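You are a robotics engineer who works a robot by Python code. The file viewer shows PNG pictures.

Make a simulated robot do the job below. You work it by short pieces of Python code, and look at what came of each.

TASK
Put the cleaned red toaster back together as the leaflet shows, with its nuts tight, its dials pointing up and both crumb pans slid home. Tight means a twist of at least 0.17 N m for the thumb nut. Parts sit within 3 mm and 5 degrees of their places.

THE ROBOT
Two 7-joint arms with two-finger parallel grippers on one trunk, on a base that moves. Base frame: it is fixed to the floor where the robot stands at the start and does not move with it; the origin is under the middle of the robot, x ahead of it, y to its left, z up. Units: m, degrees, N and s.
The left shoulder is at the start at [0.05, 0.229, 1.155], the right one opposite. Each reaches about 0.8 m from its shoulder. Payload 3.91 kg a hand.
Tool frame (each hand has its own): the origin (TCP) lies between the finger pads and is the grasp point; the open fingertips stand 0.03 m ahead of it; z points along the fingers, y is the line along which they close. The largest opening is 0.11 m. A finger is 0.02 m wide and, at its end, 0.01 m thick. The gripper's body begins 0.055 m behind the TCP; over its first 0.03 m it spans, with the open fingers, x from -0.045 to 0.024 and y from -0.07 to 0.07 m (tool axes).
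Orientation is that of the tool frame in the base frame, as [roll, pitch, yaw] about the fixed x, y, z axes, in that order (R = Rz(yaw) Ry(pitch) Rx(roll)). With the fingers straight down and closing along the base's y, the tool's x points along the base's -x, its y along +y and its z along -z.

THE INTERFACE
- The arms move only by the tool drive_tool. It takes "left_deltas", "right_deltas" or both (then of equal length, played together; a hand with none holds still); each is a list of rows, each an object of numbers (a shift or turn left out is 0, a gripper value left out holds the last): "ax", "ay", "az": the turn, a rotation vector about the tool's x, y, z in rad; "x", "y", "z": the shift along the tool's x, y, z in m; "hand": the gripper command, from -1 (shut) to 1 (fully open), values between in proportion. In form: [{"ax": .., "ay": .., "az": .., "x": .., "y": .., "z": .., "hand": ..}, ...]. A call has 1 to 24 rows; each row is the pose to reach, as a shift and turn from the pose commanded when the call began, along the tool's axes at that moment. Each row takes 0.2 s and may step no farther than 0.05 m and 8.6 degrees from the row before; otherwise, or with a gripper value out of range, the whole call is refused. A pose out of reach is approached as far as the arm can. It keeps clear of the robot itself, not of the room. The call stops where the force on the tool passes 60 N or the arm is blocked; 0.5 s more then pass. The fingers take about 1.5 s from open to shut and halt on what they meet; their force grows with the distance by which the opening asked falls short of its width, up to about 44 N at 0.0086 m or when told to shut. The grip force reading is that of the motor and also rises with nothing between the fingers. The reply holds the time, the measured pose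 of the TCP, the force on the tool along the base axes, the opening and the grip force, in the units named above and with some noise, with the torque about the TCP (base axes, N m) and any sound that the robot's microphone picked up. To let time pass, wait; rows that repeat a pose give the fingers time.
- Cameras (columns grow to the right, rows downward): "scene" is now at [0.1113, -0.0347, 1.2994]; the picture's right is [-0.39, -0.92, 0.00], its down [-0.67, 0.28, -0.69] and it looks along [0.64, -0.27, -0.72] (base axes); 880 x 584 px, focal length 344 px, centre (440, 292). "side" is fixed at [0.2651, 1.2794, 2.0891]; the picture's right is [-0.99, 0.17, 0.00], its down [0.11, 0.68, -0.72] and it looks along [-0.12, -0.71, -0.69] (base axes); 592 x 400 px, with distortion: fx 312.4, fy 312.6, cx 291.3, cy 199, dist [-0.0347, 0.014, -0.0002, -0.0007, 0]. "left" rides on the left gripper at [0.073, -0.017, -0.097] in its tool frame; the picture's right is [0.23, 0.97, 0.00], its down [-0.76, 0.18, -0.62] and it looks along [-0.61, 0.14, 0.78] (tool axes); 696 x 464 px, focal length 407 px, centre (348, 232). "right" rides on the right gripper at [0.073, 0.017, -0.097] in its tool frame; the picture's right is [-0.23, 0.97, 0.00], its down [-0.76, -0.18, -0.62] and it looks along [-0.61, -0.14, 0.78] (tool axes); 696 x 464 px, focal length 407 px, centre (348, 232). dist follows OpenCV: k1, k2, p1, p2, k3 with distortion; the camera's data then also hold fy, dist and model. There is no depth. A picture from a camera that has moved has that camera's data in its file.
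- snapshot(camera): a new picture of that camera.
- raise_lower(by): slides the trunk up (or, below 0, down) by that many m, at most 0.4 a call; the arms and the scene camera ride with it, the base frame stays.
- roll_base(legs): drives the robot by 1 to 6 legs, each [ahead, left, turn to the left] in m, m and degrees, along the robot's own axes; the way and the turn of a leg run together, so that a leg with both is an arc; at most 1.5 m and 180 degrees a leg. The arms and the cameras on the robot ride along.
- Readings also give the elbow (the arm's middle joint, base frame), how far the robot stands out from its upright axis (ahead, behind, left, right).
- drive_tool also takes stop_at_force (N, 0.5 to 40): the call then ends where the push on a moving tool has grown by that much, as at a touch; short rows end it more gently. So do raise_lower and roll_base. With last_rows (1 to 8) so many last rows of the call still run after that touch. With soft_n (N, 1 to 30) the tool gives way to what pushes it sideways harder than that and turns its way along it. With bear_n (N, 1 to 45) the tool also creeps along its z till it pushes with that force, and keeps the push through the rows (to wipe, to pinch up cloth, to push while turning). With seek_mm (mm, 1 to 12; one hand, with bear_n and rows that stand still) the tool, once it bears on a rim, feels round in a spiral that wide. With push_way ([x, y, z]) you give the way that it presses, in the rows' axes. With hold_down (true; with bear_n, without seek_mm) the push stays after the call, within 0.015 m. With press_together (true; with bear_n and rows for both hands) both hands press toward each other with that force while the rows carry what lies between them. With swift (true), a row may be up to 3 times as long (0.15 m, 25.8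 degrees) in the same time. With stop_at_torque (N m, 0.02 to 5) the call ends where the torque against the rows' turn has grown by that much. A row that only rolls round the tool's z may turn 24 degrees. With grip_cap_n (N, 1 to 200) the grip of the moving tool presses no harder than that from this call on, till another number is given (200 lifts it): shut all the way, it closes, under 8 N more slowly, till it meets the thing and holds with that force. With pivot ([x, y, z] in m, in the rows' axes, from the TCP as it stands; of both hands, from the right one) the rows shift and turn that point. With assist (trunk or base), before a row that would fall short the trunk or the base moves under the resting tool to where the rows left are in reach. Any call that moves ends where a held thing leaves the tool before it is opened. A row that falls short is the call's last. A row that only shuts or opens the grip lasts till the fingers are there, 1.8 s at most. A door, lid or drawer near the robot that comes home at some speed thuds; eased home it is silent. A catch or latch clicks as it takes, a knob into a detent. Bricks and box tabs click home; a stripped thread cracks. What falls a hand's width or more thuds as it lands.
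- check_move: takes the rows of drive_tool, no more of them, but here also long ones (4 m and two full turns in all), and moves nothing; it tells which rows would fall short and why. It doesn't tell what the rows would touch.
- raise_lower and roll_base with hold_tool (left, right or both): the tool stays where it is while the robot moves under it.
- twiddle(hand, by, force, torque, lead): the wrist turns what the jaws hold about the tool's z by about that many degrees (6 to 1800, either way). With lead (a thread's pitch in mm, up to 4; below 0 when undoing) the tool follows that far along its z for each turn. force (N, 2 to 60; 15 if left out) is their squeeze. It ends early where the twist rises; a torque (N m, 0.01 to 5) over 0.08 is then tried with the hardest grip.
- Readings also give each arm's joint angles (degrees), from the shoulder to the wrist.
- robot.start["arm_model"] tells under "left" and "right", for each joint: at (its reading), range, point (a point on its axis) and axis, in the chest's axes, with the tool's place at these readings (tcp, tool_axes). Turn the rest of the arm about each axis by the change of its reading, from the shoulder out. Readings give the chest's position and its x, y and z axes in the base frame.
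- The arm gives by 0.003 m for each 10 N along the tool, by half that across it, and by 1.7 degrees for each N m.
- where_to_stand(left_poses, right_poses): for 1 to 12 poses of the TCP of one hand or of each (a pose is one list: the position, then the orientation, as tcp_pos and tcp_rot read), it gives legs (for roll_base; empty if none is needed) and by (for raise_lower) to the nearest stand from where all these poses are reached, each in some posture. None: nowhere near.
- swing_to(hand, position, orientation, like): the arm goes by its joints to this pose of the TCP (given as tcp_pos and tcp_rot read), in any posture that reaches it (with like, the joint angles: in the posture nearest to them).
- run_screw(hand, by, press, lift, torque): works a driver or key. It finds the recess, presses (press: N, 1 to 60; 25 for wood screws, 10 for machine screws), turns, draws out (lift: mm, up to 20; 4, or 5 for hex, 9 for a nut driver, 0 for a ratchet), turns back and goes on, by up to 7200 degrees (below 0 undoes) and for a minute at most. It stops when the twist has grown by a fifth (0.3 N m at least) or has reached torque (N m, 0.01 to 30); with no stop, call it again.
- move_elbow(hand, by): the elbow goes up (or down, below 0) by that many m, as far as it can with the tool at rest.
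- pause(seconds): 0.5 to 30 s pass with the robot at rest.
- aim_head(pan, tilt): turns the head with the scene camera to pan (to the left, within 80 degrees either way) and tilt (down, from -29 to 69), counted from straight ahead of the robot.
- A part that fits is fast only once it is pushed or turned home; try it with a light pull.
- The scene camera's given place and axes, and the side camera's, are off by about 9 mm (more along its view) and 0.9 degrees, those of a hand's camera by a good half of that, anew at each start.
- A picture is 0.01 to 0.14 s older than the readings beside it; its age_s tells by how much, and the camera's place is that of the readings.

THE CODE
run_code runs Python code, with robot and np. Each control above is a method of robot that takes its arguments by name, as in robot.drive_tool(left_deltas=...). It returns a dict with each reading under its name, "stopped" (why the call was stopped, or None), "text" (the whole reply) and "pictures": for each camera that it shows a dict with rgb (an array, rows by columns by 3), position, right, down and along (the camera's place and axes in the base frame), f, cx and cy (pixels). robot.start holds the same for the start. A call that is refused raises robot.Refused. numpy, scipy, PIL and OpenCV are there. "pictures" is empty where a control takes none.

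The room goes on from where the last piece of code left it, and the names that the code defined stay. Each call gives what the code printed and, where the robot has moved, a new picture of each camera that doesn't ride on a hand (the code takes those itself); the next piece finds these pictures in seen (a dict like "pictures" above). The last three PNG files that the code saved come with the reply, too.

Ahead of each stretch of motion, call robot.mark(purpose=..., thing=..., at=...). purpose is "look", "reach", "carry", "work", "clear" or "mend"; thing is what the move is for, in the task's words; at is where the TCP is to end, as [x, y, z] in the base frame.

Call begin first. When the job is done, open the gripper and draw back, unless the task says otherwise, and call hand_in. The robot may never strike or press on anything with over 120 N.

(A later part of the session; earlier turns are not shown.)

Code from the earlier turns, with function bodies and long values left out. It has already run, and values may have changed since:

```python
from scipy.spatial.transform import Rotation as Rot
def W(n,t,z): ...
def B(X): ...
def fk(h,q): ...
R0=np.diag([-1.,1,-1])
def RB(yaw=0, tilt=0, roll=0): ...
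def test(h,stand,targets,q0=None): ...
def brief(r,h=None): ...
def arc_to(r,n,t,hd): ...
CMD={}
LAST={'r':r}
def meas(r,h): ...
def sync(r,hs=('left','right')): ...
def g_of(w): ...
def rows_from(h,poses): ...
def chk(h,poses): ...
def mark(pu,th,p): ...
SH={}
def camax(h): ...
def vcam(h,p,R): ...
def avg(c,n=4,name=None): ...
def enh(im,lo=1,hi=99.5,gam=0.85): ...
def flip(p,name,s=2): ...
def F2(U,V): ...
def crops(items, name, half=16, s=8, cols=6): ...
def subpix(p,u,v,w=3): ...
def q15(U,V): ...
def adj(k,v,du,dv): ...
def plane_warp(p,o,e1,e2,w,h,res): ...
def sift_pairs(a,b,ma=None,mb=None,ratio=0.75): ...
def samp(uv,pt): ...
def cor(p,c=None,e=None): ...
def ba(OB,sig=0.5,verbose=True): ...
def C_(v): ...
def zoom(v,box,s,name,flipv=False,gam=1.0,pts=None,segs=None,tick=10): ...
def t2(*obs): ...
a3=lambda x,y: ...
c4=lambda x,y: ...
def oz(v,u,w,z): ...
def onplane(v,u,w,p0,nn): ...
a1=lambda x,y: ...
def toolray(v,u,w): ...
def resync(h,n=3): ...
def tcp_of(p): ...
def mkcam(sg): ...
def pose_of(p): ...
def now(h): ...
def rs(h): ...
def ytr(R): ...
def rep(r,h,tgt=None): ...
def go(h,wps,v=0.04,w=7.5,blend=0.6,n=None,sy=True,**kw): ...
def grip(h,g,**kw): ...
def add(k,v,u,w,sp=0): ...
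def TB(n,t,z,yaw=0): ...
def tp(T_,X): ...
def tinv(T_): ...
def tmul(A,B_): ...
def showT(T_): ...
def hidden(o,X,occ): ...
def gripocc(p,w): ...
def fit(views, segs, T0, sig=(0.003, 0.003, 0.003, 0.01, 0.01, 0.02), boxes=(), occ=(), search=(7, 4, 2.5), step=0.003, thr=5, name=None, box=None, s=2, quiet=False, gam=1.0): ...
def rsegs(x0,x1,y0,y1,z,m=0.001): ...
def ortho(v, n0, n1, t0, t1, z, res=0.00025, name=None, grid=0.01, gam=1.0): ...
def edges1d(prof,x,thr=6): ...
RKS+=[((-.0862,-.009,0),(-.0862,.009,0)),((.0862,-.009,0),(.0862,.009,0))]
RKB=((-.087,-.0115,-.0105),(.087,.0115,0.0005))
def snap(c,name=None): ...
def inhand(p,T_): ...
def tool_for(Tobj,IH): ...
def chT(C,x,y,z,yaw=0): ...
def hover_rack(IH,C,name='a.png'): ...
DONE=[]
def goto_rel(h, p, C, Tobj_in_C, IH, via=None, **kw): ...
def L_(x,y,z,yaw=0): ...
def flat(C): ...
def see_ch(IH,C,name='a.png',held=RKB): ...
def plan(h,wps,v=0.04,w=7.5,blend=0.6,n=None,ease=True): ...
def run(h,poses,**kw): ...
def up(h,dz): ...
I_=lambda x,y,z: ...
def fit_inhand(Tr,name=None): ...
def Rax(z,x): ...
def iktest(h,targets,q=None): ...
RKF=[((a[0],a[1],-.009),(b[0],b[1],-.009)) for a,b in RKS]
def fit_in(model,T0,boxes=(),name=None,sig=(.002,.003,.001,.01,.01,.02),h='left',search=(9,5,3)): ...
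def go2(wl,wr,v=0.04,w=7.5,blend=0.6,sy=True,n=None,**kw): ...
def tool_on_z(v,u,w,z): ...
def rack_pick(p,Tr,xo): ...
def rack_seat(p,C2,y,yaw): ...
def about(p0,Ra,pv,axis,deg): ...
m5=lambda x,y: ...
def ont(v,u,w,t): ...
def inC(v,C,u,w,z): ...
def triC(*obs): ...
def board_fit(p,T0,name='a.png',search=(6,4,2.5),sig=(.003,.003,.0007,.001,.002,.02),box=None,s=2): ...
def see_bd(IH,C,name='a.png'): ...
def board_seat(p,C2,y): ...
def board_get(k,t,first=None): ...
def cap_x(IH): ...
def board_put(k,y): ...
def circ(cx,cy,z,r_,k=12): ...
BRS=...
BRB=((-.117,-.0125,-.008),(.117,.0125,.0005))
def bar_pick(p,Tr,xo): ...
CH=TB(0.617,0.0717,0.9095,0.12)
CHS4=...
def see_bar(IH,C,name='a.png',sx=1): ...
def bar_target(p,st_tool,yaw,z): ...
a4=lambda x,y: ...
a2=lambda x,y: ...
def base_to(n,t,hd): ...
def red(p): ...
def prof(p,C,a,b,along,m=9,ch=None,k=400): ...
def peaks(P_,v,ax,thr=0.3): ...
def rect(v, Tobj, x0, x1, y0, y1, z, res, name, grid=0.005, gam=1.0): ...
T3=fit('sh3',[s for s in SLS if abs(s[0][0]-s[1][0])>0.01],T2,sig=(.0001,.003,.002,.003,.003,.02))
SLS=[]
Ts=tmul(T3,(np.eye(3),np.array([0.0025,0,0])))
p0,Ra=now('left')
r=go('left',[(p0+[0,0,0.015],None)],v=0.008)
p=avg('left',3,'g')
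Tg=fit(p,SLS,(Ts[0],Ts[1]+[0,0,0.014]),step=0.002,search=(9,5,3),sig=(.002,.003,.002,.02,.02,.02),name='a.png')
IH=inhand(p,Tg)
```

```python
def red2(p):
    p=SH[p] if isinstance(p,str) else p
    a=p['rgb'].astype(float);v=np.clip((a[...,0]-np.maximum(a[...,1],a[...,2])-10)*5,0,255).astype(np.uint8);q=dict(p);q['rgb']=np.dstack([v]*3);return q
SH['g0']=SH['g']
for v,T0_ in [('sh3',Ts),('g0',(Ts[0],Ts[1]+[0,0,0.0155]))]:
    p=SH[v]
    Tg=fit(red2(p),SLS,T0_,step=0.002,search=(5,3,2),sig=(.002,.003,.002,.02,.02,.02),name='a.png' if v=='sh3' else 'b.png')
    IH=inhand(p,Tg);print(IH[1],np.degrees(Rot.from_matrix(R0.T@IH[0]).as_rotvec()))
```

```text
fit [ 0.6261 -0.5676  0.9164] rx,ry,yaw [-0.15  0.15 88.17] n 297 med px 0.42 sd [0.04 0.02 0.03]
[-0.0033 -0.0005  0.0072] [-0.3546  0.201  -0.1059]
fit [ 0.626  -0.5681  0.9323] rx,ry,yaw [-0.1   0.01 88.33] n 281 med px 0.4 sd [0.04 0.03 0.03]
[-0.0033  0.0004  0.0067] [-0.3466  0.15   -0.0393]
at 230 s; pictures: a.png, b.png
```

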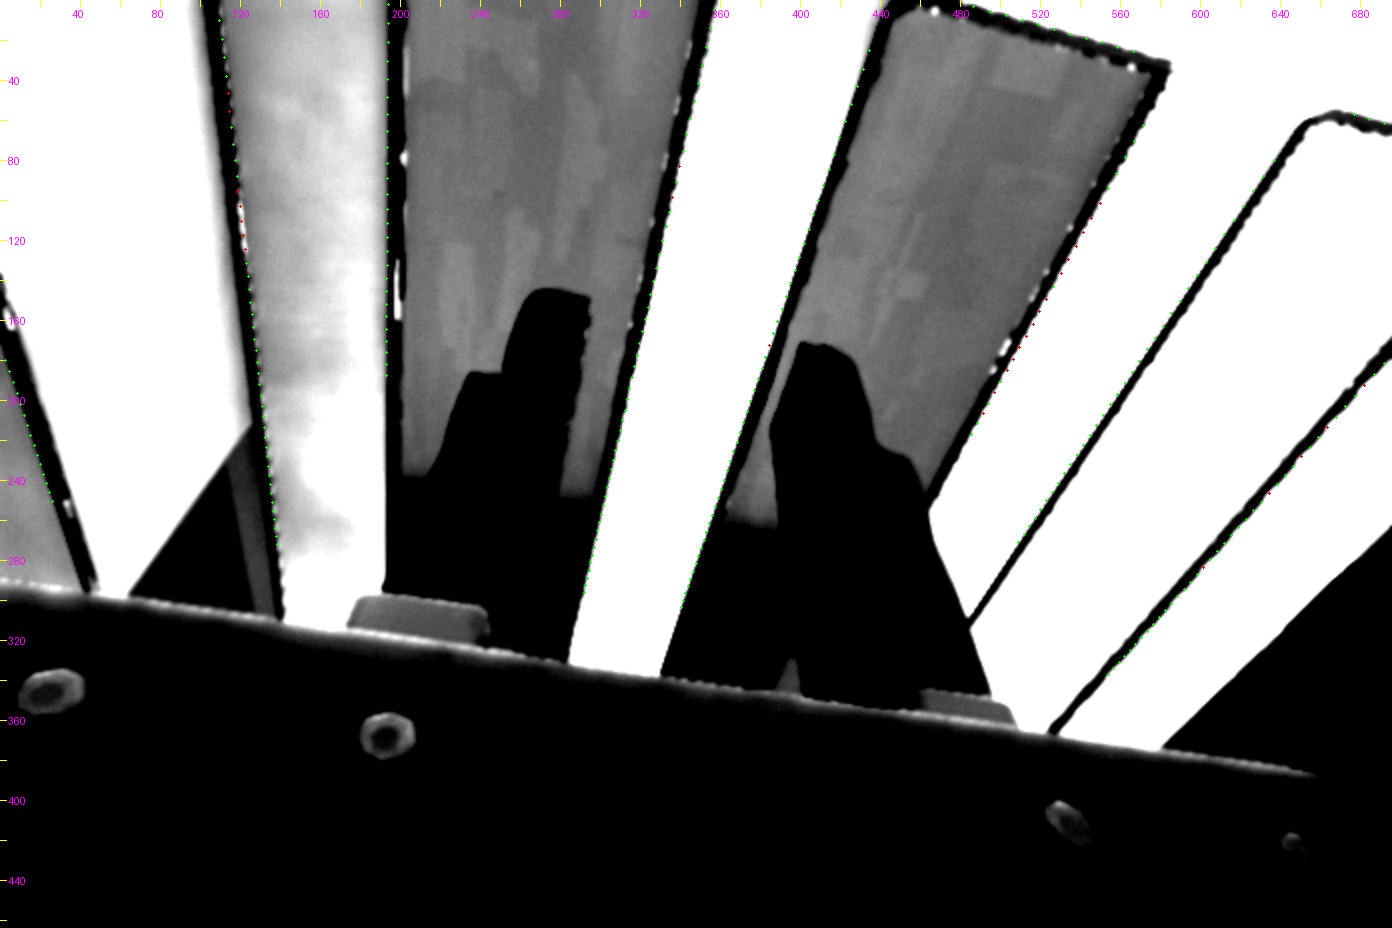

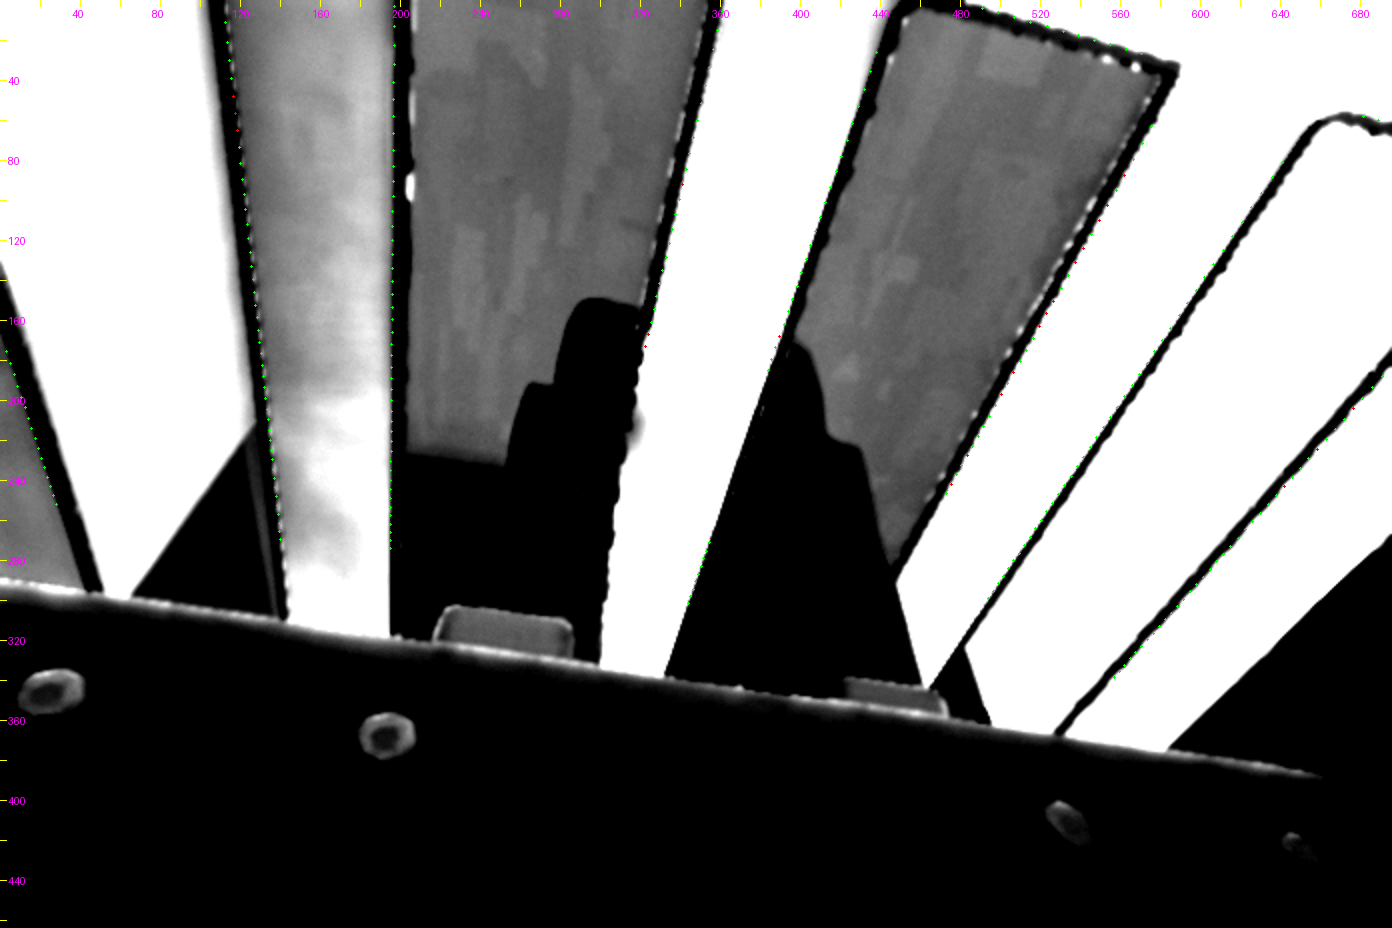

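```python
IHS=(R0@Rot.from_rotvec(np.radians([-0.1,0.1,0.])).as_matrix(),np.array([-0.0033,0.0003,0.0068]))
rs('left');p0,Ra=CMD['left']
wps=[(W(0.624,-0.56,1.0),RB(100)),(W(0.6135,-0.47,1.10),RB(180))]
poses=plan('left',wps,v=0.03,w=6)
print(len(poses));print(chk('left',poses))
q0=LAST['r']['left_joint angles']
for zc in(1.155,1.2,1.24):
    print(zc)
    test('left',(0.096,0.407,-70.9,zc),[('hi',(0.6135,0.072,1.10),RB(180)),('mid',(0.6135,0.072,1.0),RB(180)),('seat',(0.6135,0.072,0.927),RB(180)),('stud',(0.524,-0.008,0.96),RB(180)),('stud',(0.71,-0.008,0.96),RB(180)),('nut',(0.868,0.457,0.80),RB(180)),('nut',(0.60,0.69,0.80),RB(180))],q0)
```

```text
18
check: every row is in reach
{'stopped': None, 'text': 'every row is in reach', 'every row is in reach': '', 'pictures': {}}
1.155
hi           err 0.0000 [ 97.  59. -75.  84. -88. 111.  97.] elbow [0.63 0.35 1.18]
mid          err 0.0000 [ 87.  62. -79.  89. -92.  98.  97.] elbow [0.63 0.37 1.15]
seat         err 0.0000 [ 79.  62. -82.  89. -95.  88.  97.] elbow [0.63 0.37 1.13]
stud         err 0.0000 [ 84.  45. -82.  83. -95.  93. 108.] elbow [0.6  0.28 1.13]
stud         err 0.0000 [ 87.  42. -83.  42. -96.  92.  70.] elbow [0.59 0.27 1.14]
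nut          err 0.0000 [  67.   92. -111.   53.  -58.   57.   21.] elbow [0.62 0.53 1.15]
nut          err 0.0000 [  58.  138. -134.  104.  -64.   24.    8.] elbow [0.47 0.69 1.26]
1.2
hi           err 0.0000 [ 82.  59. -62.  87. -96. 111.  97.] elbow [0.63 0.35 1.18]
mid          err 0.0000 [ 71.  61. -65.  90. -99.  98.  97.] elbow [0.63 0.37 1.15]
seat         err 0.0000 [  64.   60.  -68.   87. -103.   88.   96.] elbow [0.63 0.37 1.13]
stud         err 0.0000 [  71.   43.  -70.   82. -105.   95.  107.] elbow [0.59 0.28 1.13]
stud         err 0.0000 [  77.   40.  -70.   40. -105.   90.   69.] elbow [0.58 0.27 1.15]
nut          err 0.0000 [ 35.  85. -88.  45. -49.  52.  16.] elbow [0.63 0.51 1.16]
nut          err 0.0001 [  44.  116. -143.   99.   30.   12.  -70.] elbow [0.56 0.62 1.28]
1.24
hi           err 0.0000 [ 74.  59. -58.  89. -99. 108.  97.] elbow [0.63 0.36 1.2 ]
mid          err 0.0000 [  63.   60.  -62.   89. -103.   94.   96.] elbow [0.63 0.37 1.17]
seat         err 0.0000 [  57.   58.  -64.   85. -107.   85.   95.] elbow [0.62 0.37 1.15]
stud         err 0.0000 [  65.   42.  -66.   80. -110.   93.  105.] elbow [0.58 0.29 1.14]
stud         err 0.0000 [  73.   38.  -66.   37. -109.   87.   67.] elbow [0.58 0.26 1.17]
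nut          err 0.0000 [ 13.  76. -56.  34. -60.  55.  14.] elbow [0.62 0.5  1.15]
nut          err 0.0000 [ -17.   95. -103.   93.   86.   30. -105.] elbow [0.62 0.54 1.25]
at 230 s; pictures: scene, side
```

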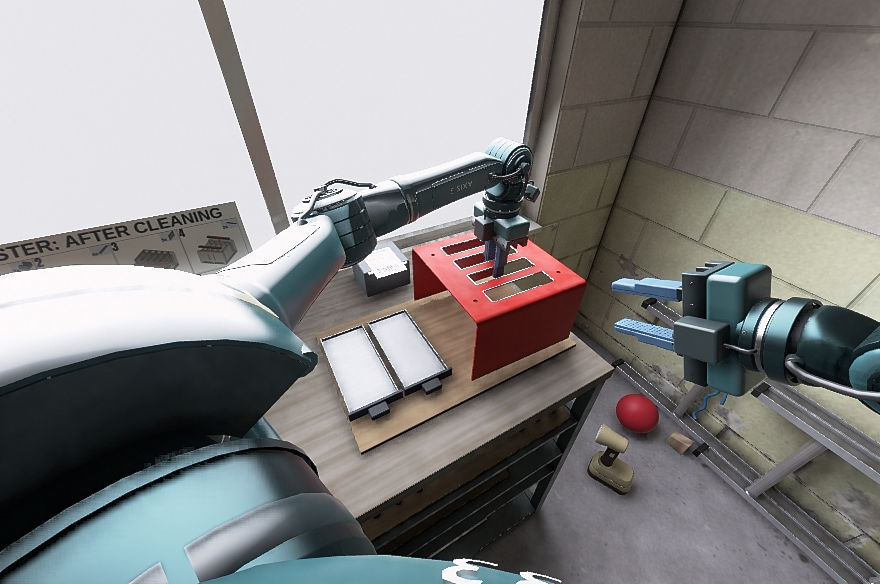

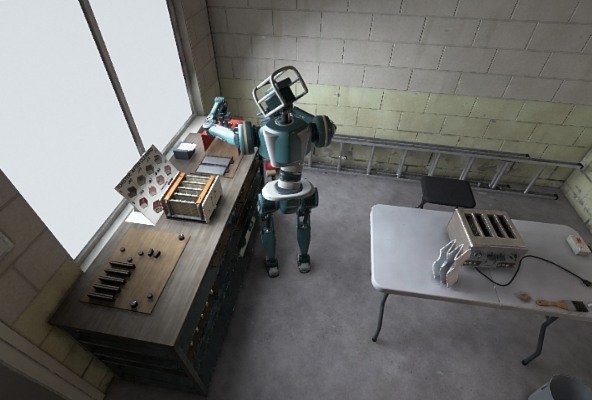

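```python
mark('carry','red shell',W(0.6135,0.072,1.10))
r=run('left',poses)
p=avg('left',2,'g')
Tg=fit(red2(p),SLS,tmul((p['R'],p['tcp']),IHS),step=0.002,search=(5,3,2),sig=(.002,.003,.002,.02,.02,.02))
IH=inhand(p,Tg);print(IH[1],np.degrees(Rot.from_matrix(R0.T@IH[0]).as_rotvec()))
ok=(not r['stopped']) and r['left_force'][2]<-4 and abs(IH[1][2]-0.0068)<0.002 and now('left')[0][2]>1.092
print(ok)
if ok:
    tb=B(np.array(list(r['robot x, y, heading'][:2])+[0]))
    pb=B(now('left')[0])
    r=base_to(0.096,tb[1]+(0.072-pb[1]),-70.9)
    p=avg('left',3,'sh4');zoom('sh4',(0,0,696,464),2,'a.png',tick=20)
```

```text
left at [ 0.6124 -0.4683  1.1017] yaw,tilt,roll [179.68  -0.1    0.04] F [-0.3 -0.1 -4.6] M [0.02 0.02 0.01] w 0.0197 gf 43.7 q [ 97  59 -76  85 -88 110  97] t 234.0 err [-1.1  1.7  1.7]
fit [ 0.6095 -0.4693  1.0948] rx,ry,yaw [ -0.57   1.12 179.75] n 237 med px 0.71 sd [0.04 0.04 0.04]
[-0.0029  0.001   0.0069] [-0.6096  1.0178  0.0816]
True
leg [-0.511  0.177  0.   ]
base [0.0963 0.4034 0.    ] -70.8
left at [0.6154 0.0652 1.0997] yaw,tilt,roll [-179.87   -0.18   -0.14] F [ 1.   0.1 -5.5] M [-0.    0.03 -0.03] w 0.0197 gf 44.0 q [ 97  59 -76  84 -88 110  97] t 237.2 
right at [ 0.3272 -0.0041  1.0599] yaw,tilt,roll [ 89.4    0.21 -63.54] F [ 0.2 -0.2  0.8] M [ 0.03  0.01 -0.01] w 0.0401 gf 0.0 q [  58   22  -57  110 -117   53   93] t 237.2
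at 237 s; pictures: scene, side, a.png
```

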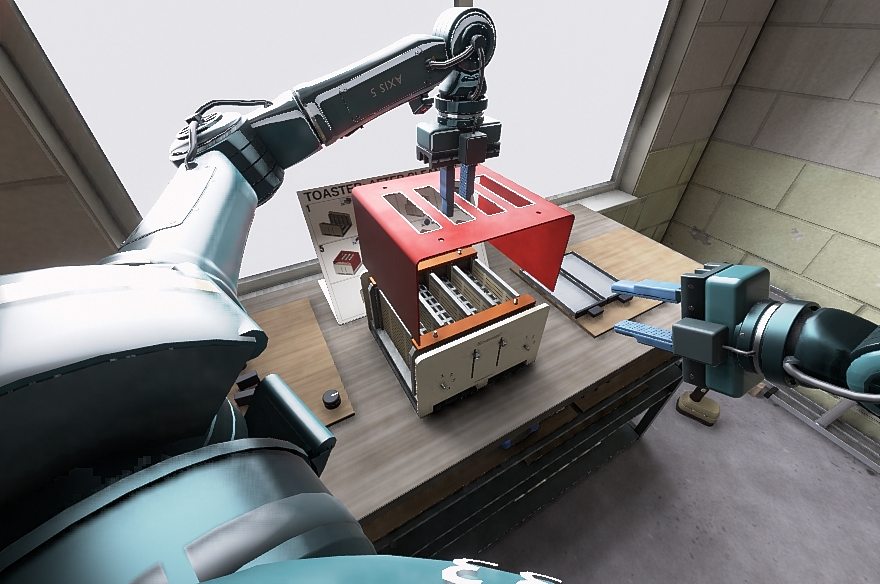

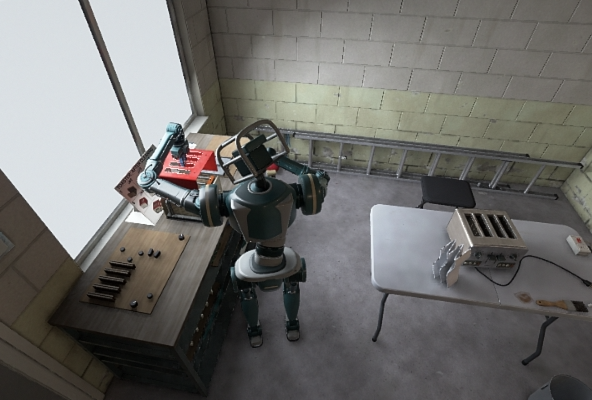

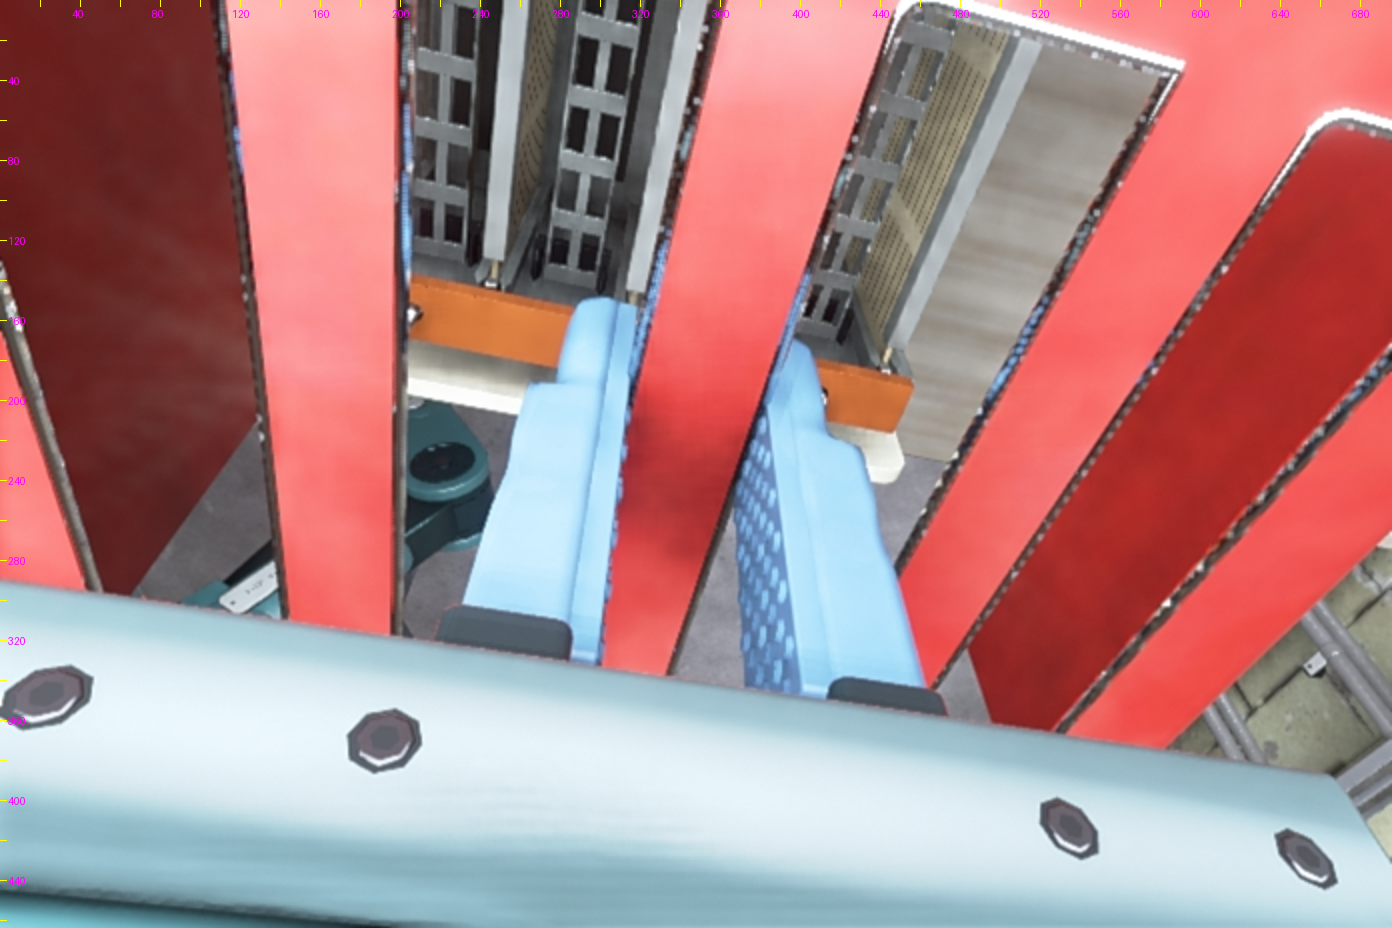

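```python
ps=avg('scene',4,'sc4');pr=avg('right',3,'r4')
p=SH['sh4']
Tsh=tmul((p['R'],p['tcp']),IHS);print('shell',showT(Tsh))
def SG(T_,segs): return [(tp(T_,np.array([s[0]]))[0],tp(T_,np.array([s[1]]))[0]) for s in segs]
SHO=[]
for sy in(-1,1):
    SHO+=[((-.12,sy*.131,-.147),(.12,sy*.131,-.147))]
    for sx in(-1,1): SHO+=[((sx*.12,sy*.131,-.147),(sx*.12,sy*.131,-.01))]
for sx in(-1,1): SHO+=[((sx*.12,-.12,0),(sx*.12,.12,0))]
studs=[tp(CH,np.array([[x,y,0.0185]]))[0] for x in(-.093,.093) for y in(-.081,.081)]
zoom('sh4',(180,0,540,260),4,'a.png',segs=SG(CH,CHS4),pts=studs)
zoom('sc4',(330,150,600,430),4,'b.png',segs=SG(CH,CHS4[10:])+SG(Tsh,SHO),pts=studs)
zoom('r4',(0,0,696,464),2,'c.png',tick=20)
```

```text
shell [0.6121 0.0649 1.0929] rx,ry,yaw [  -0.24    0.28 -179.87]
at 237 s; pictures: a.png, b.png, c.png
```

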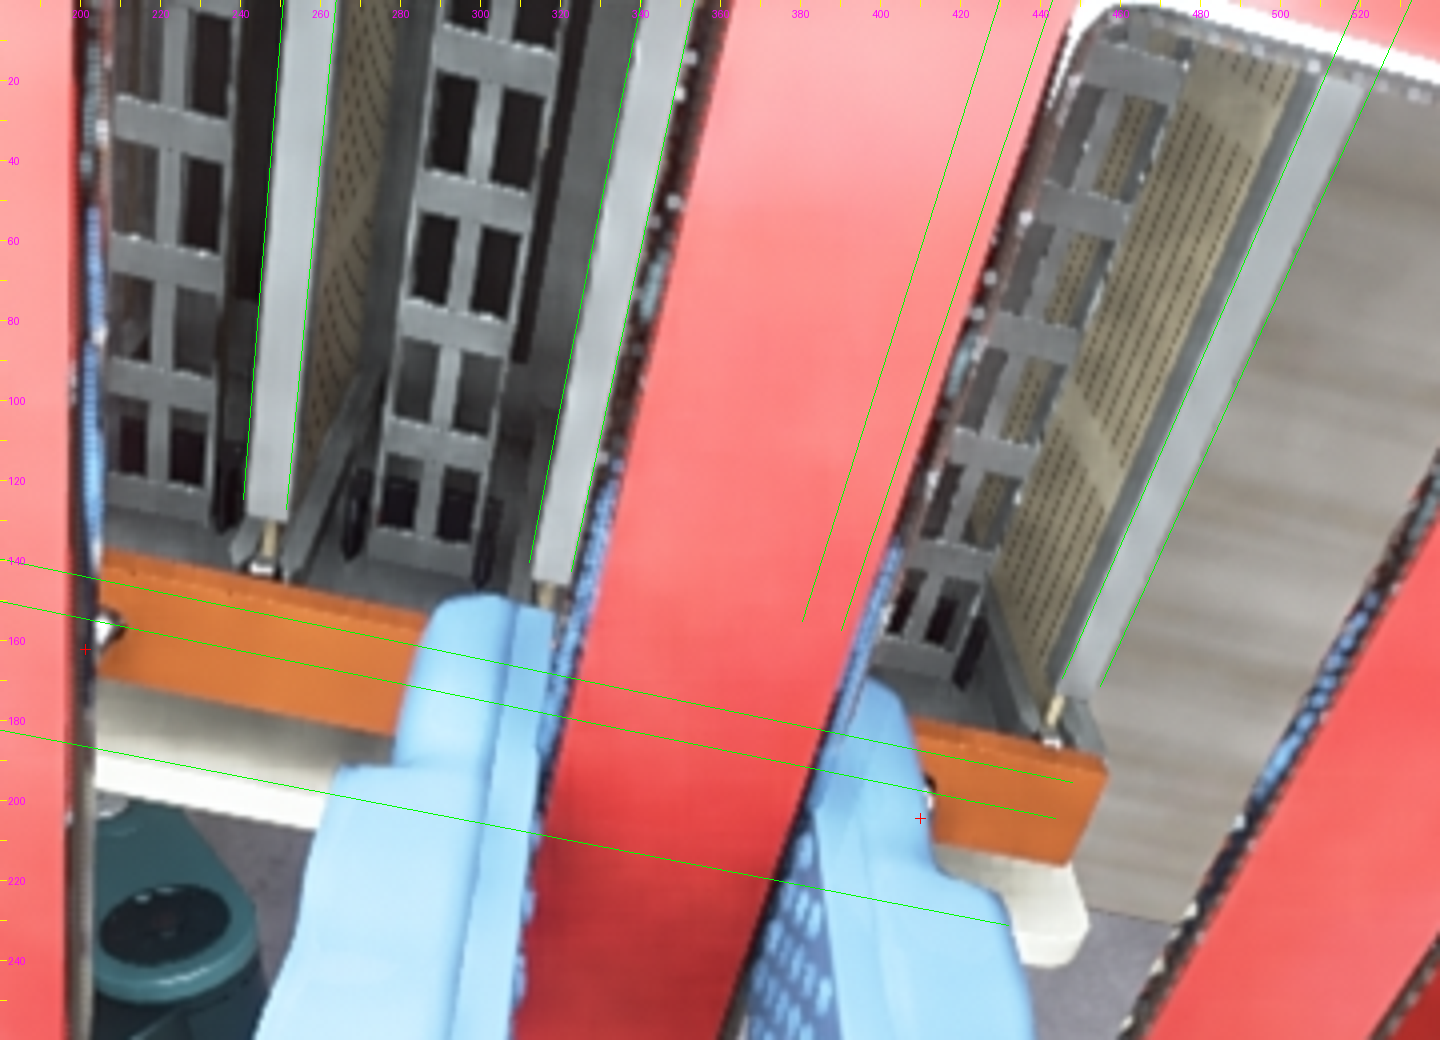

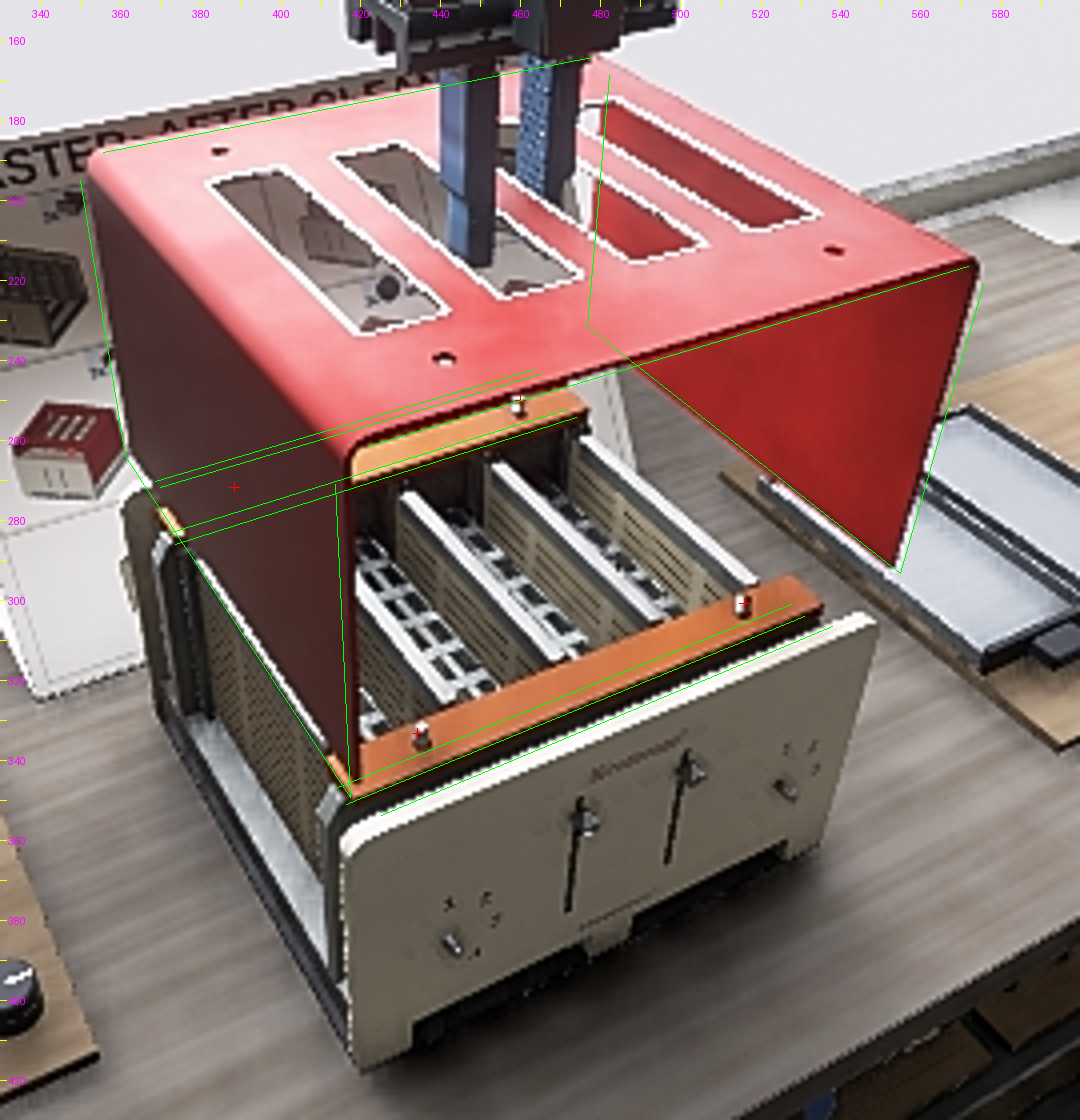

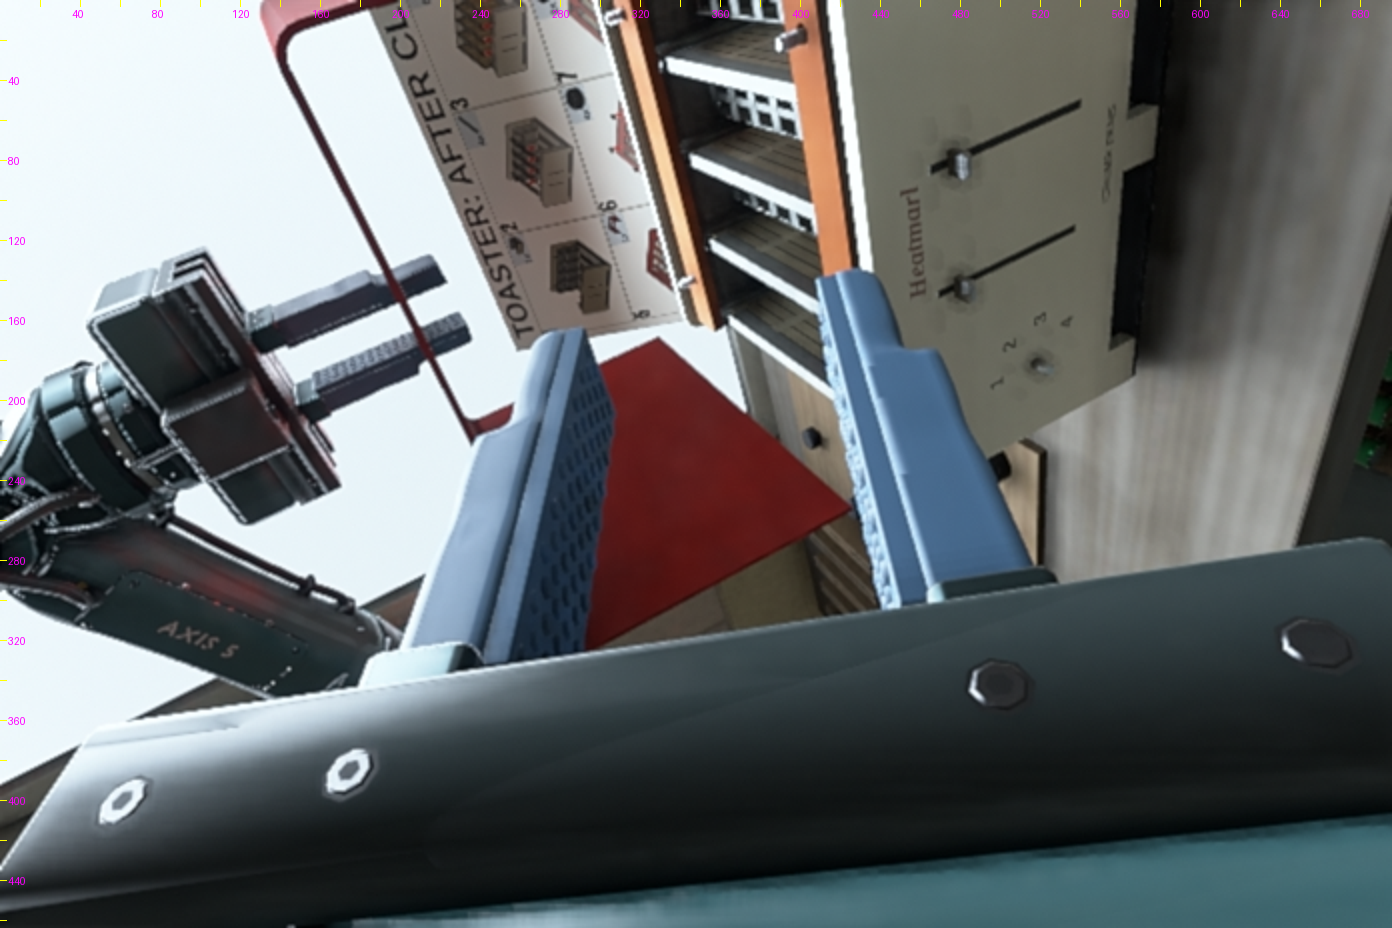

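```python
print(BRS[:6],BRB)
a=rect('sh4',CH,-0.14,-0.05,-0.11,0.15,0.0065,0.0002,'a.png')
b=rect('top1',CH,-0.14,0.14,-0.15,0.0,0.0065,0.0003,'b.png')
```

```text
[((-0.115, -0.012, 0), (0.115, -0.012, 0)), ((-0.115, 0.012, 0), (0.115, 0.012, 0)), ((-0.117, -0.01, 0), (-0.117, 0.01, 0)), ((0.117, -0.01, 0), (0.117, 0.01, 0)), (array([-0.0772,  0.    ,  0.    ]), array([-0.0777,  0.0019,  0.    ])), (array([-0.0777,  0.0019,  0.    ]), array([-0.0791,  0.0033,  0.    ]))] ((-0.117, -0.0125, -0.008), (0.117, 0.0125, 0.0005))
at 237 s; pictures: a.png, b.png
```

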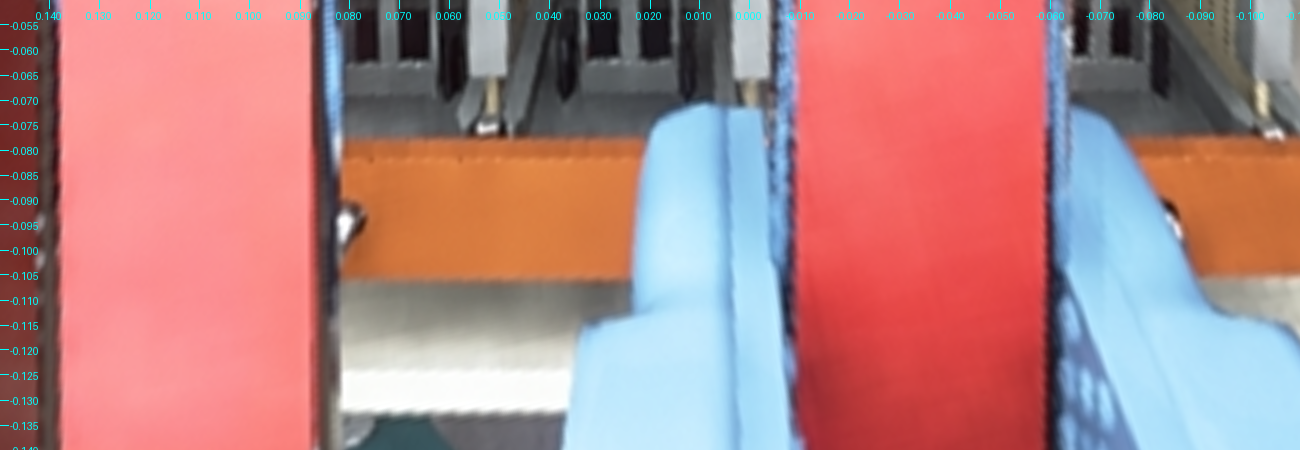

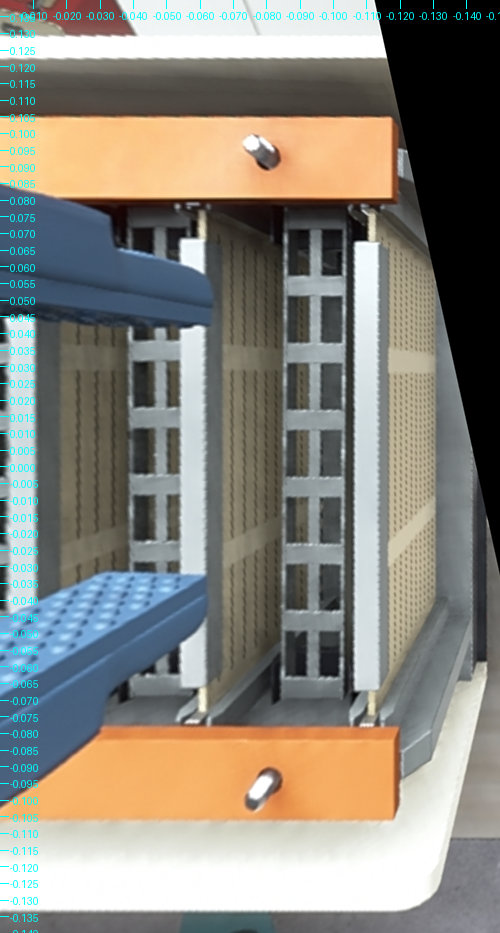

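```python
SHI=[]
for sy in(-1,1):
    SHI+=[((-.12,sy*.127,-.147),(.12,sy*.127,-.147))]
    for sx in(1,): SHI+=[((sx*.12,sy*.127,-.147),(sx*.12,sy*.127,-.01))]
zoom('sh4',(0,0,696,464),2,'a.png',segs=SG(Tsh,SHI),tick=20)
d=np.abs(red2('sh4')['rgb'].astype(int)-red2('g0')['rgb'].astype(int)).astype(np.uint8)
q=dict(SH['sh4']);q['rgb']=np.dstack([red2('sh4')['rgb'][...,0],red2('g0')['rgb'][...,0],red2('sh3')['rgb'][...,0]])
zoom(q,(0,0,696,464),2,'b.png',tick=20)
```

```text
at 237 s; pictures: a.png, b.png
```

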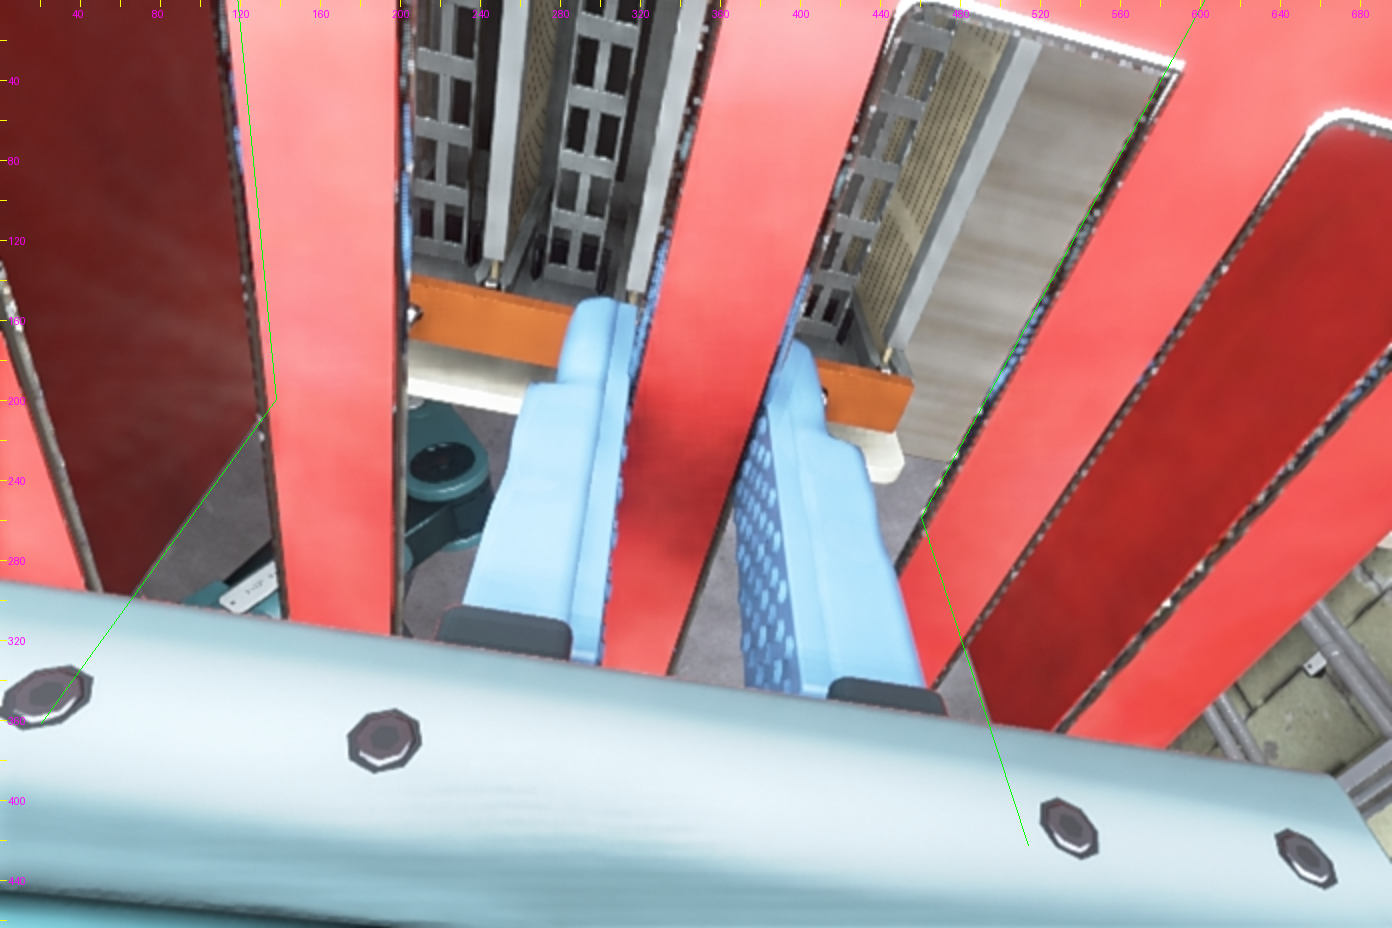

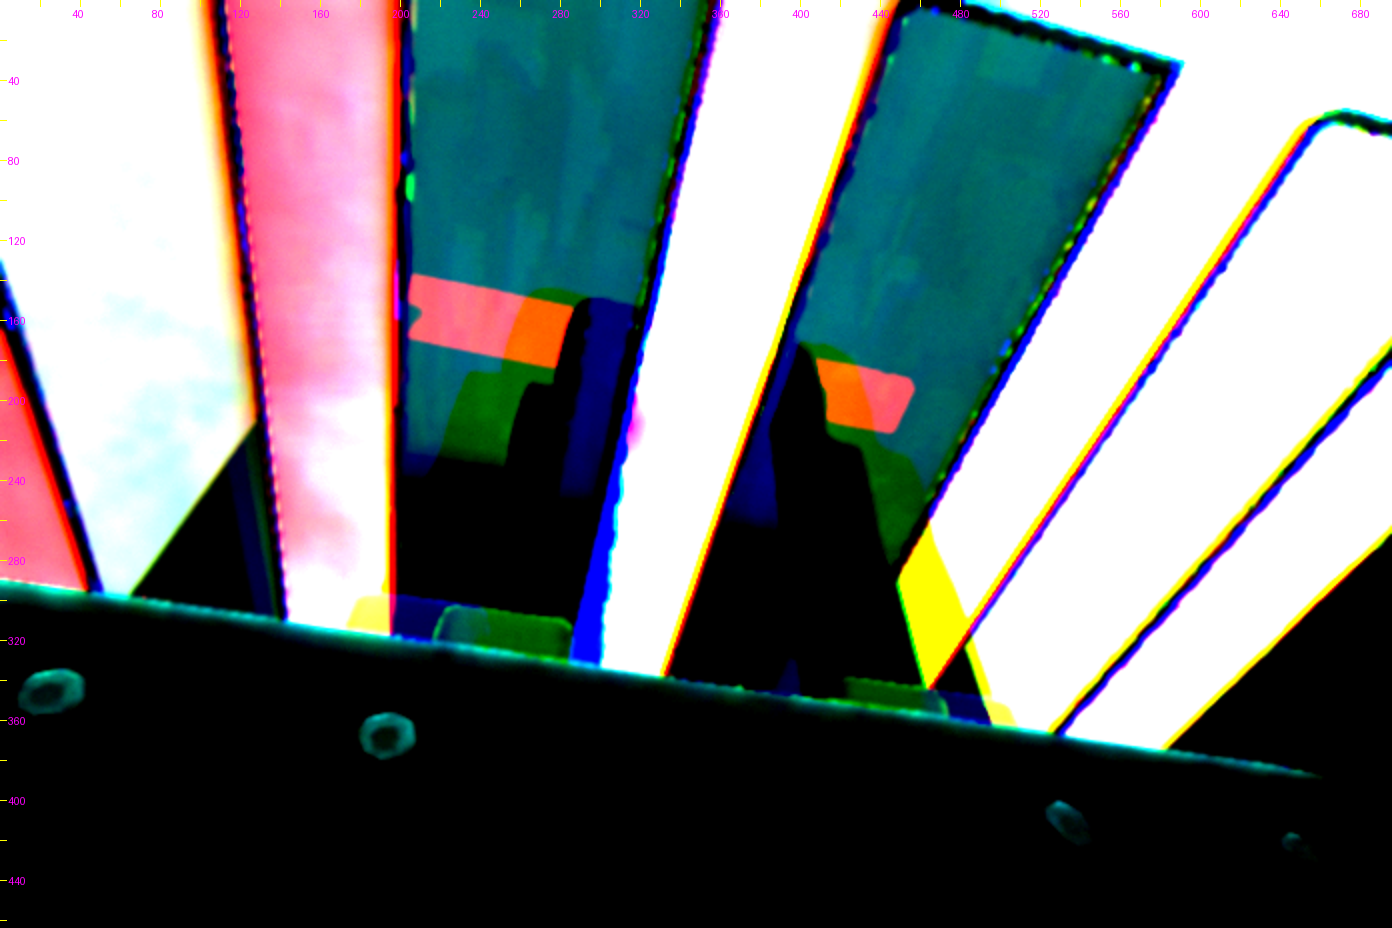

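```python
CS=tmul(CH,(np.eye(3),np.array([-0.0004,-0.0006,0])))
mark('carry','red shell',W(0.620,0.0715,0.927))
r=goto_rel('left',SH['sh4'],CS,L_(0,0,0.164,180),IHS,v=0.012)
p=avg('left',3,'sh5');Tsh=tmul((p['R'],p['tcp']),IHS);print('shell',showT(Tsh))
a=rect('sh5',CH,-0.14,-0.05,-0.13,0.11,0.0065,0.0002,'a.png')
ps=avg('scene',3,'sc5')
zoom('sc5',(330,170,600,430),4,'b.png')
pr=avg('right',3,'r5');zoom('r5',(0,0,696,464),2,'c.png',tick=20)
```

```text
left at [0.6207 0.0712 1.0809] yaw,tilt,roll [-179.86   -0.13   -0.03] F [ 0.6  0.3 -4.2] M [-0.02  0.02  0.  ] w 0.0197 gf 43.8 q [ 95  61 -76  86 -89 108  97] t 238.2 err [ 0.8 -0.2  0.6]
shell [0.6175 0.0709 1.0741] rx,ry,yaw [  -0.13    0.23 -179.86]
at 238 s; pictures: scene, side, a.png, b.png, c.png
```

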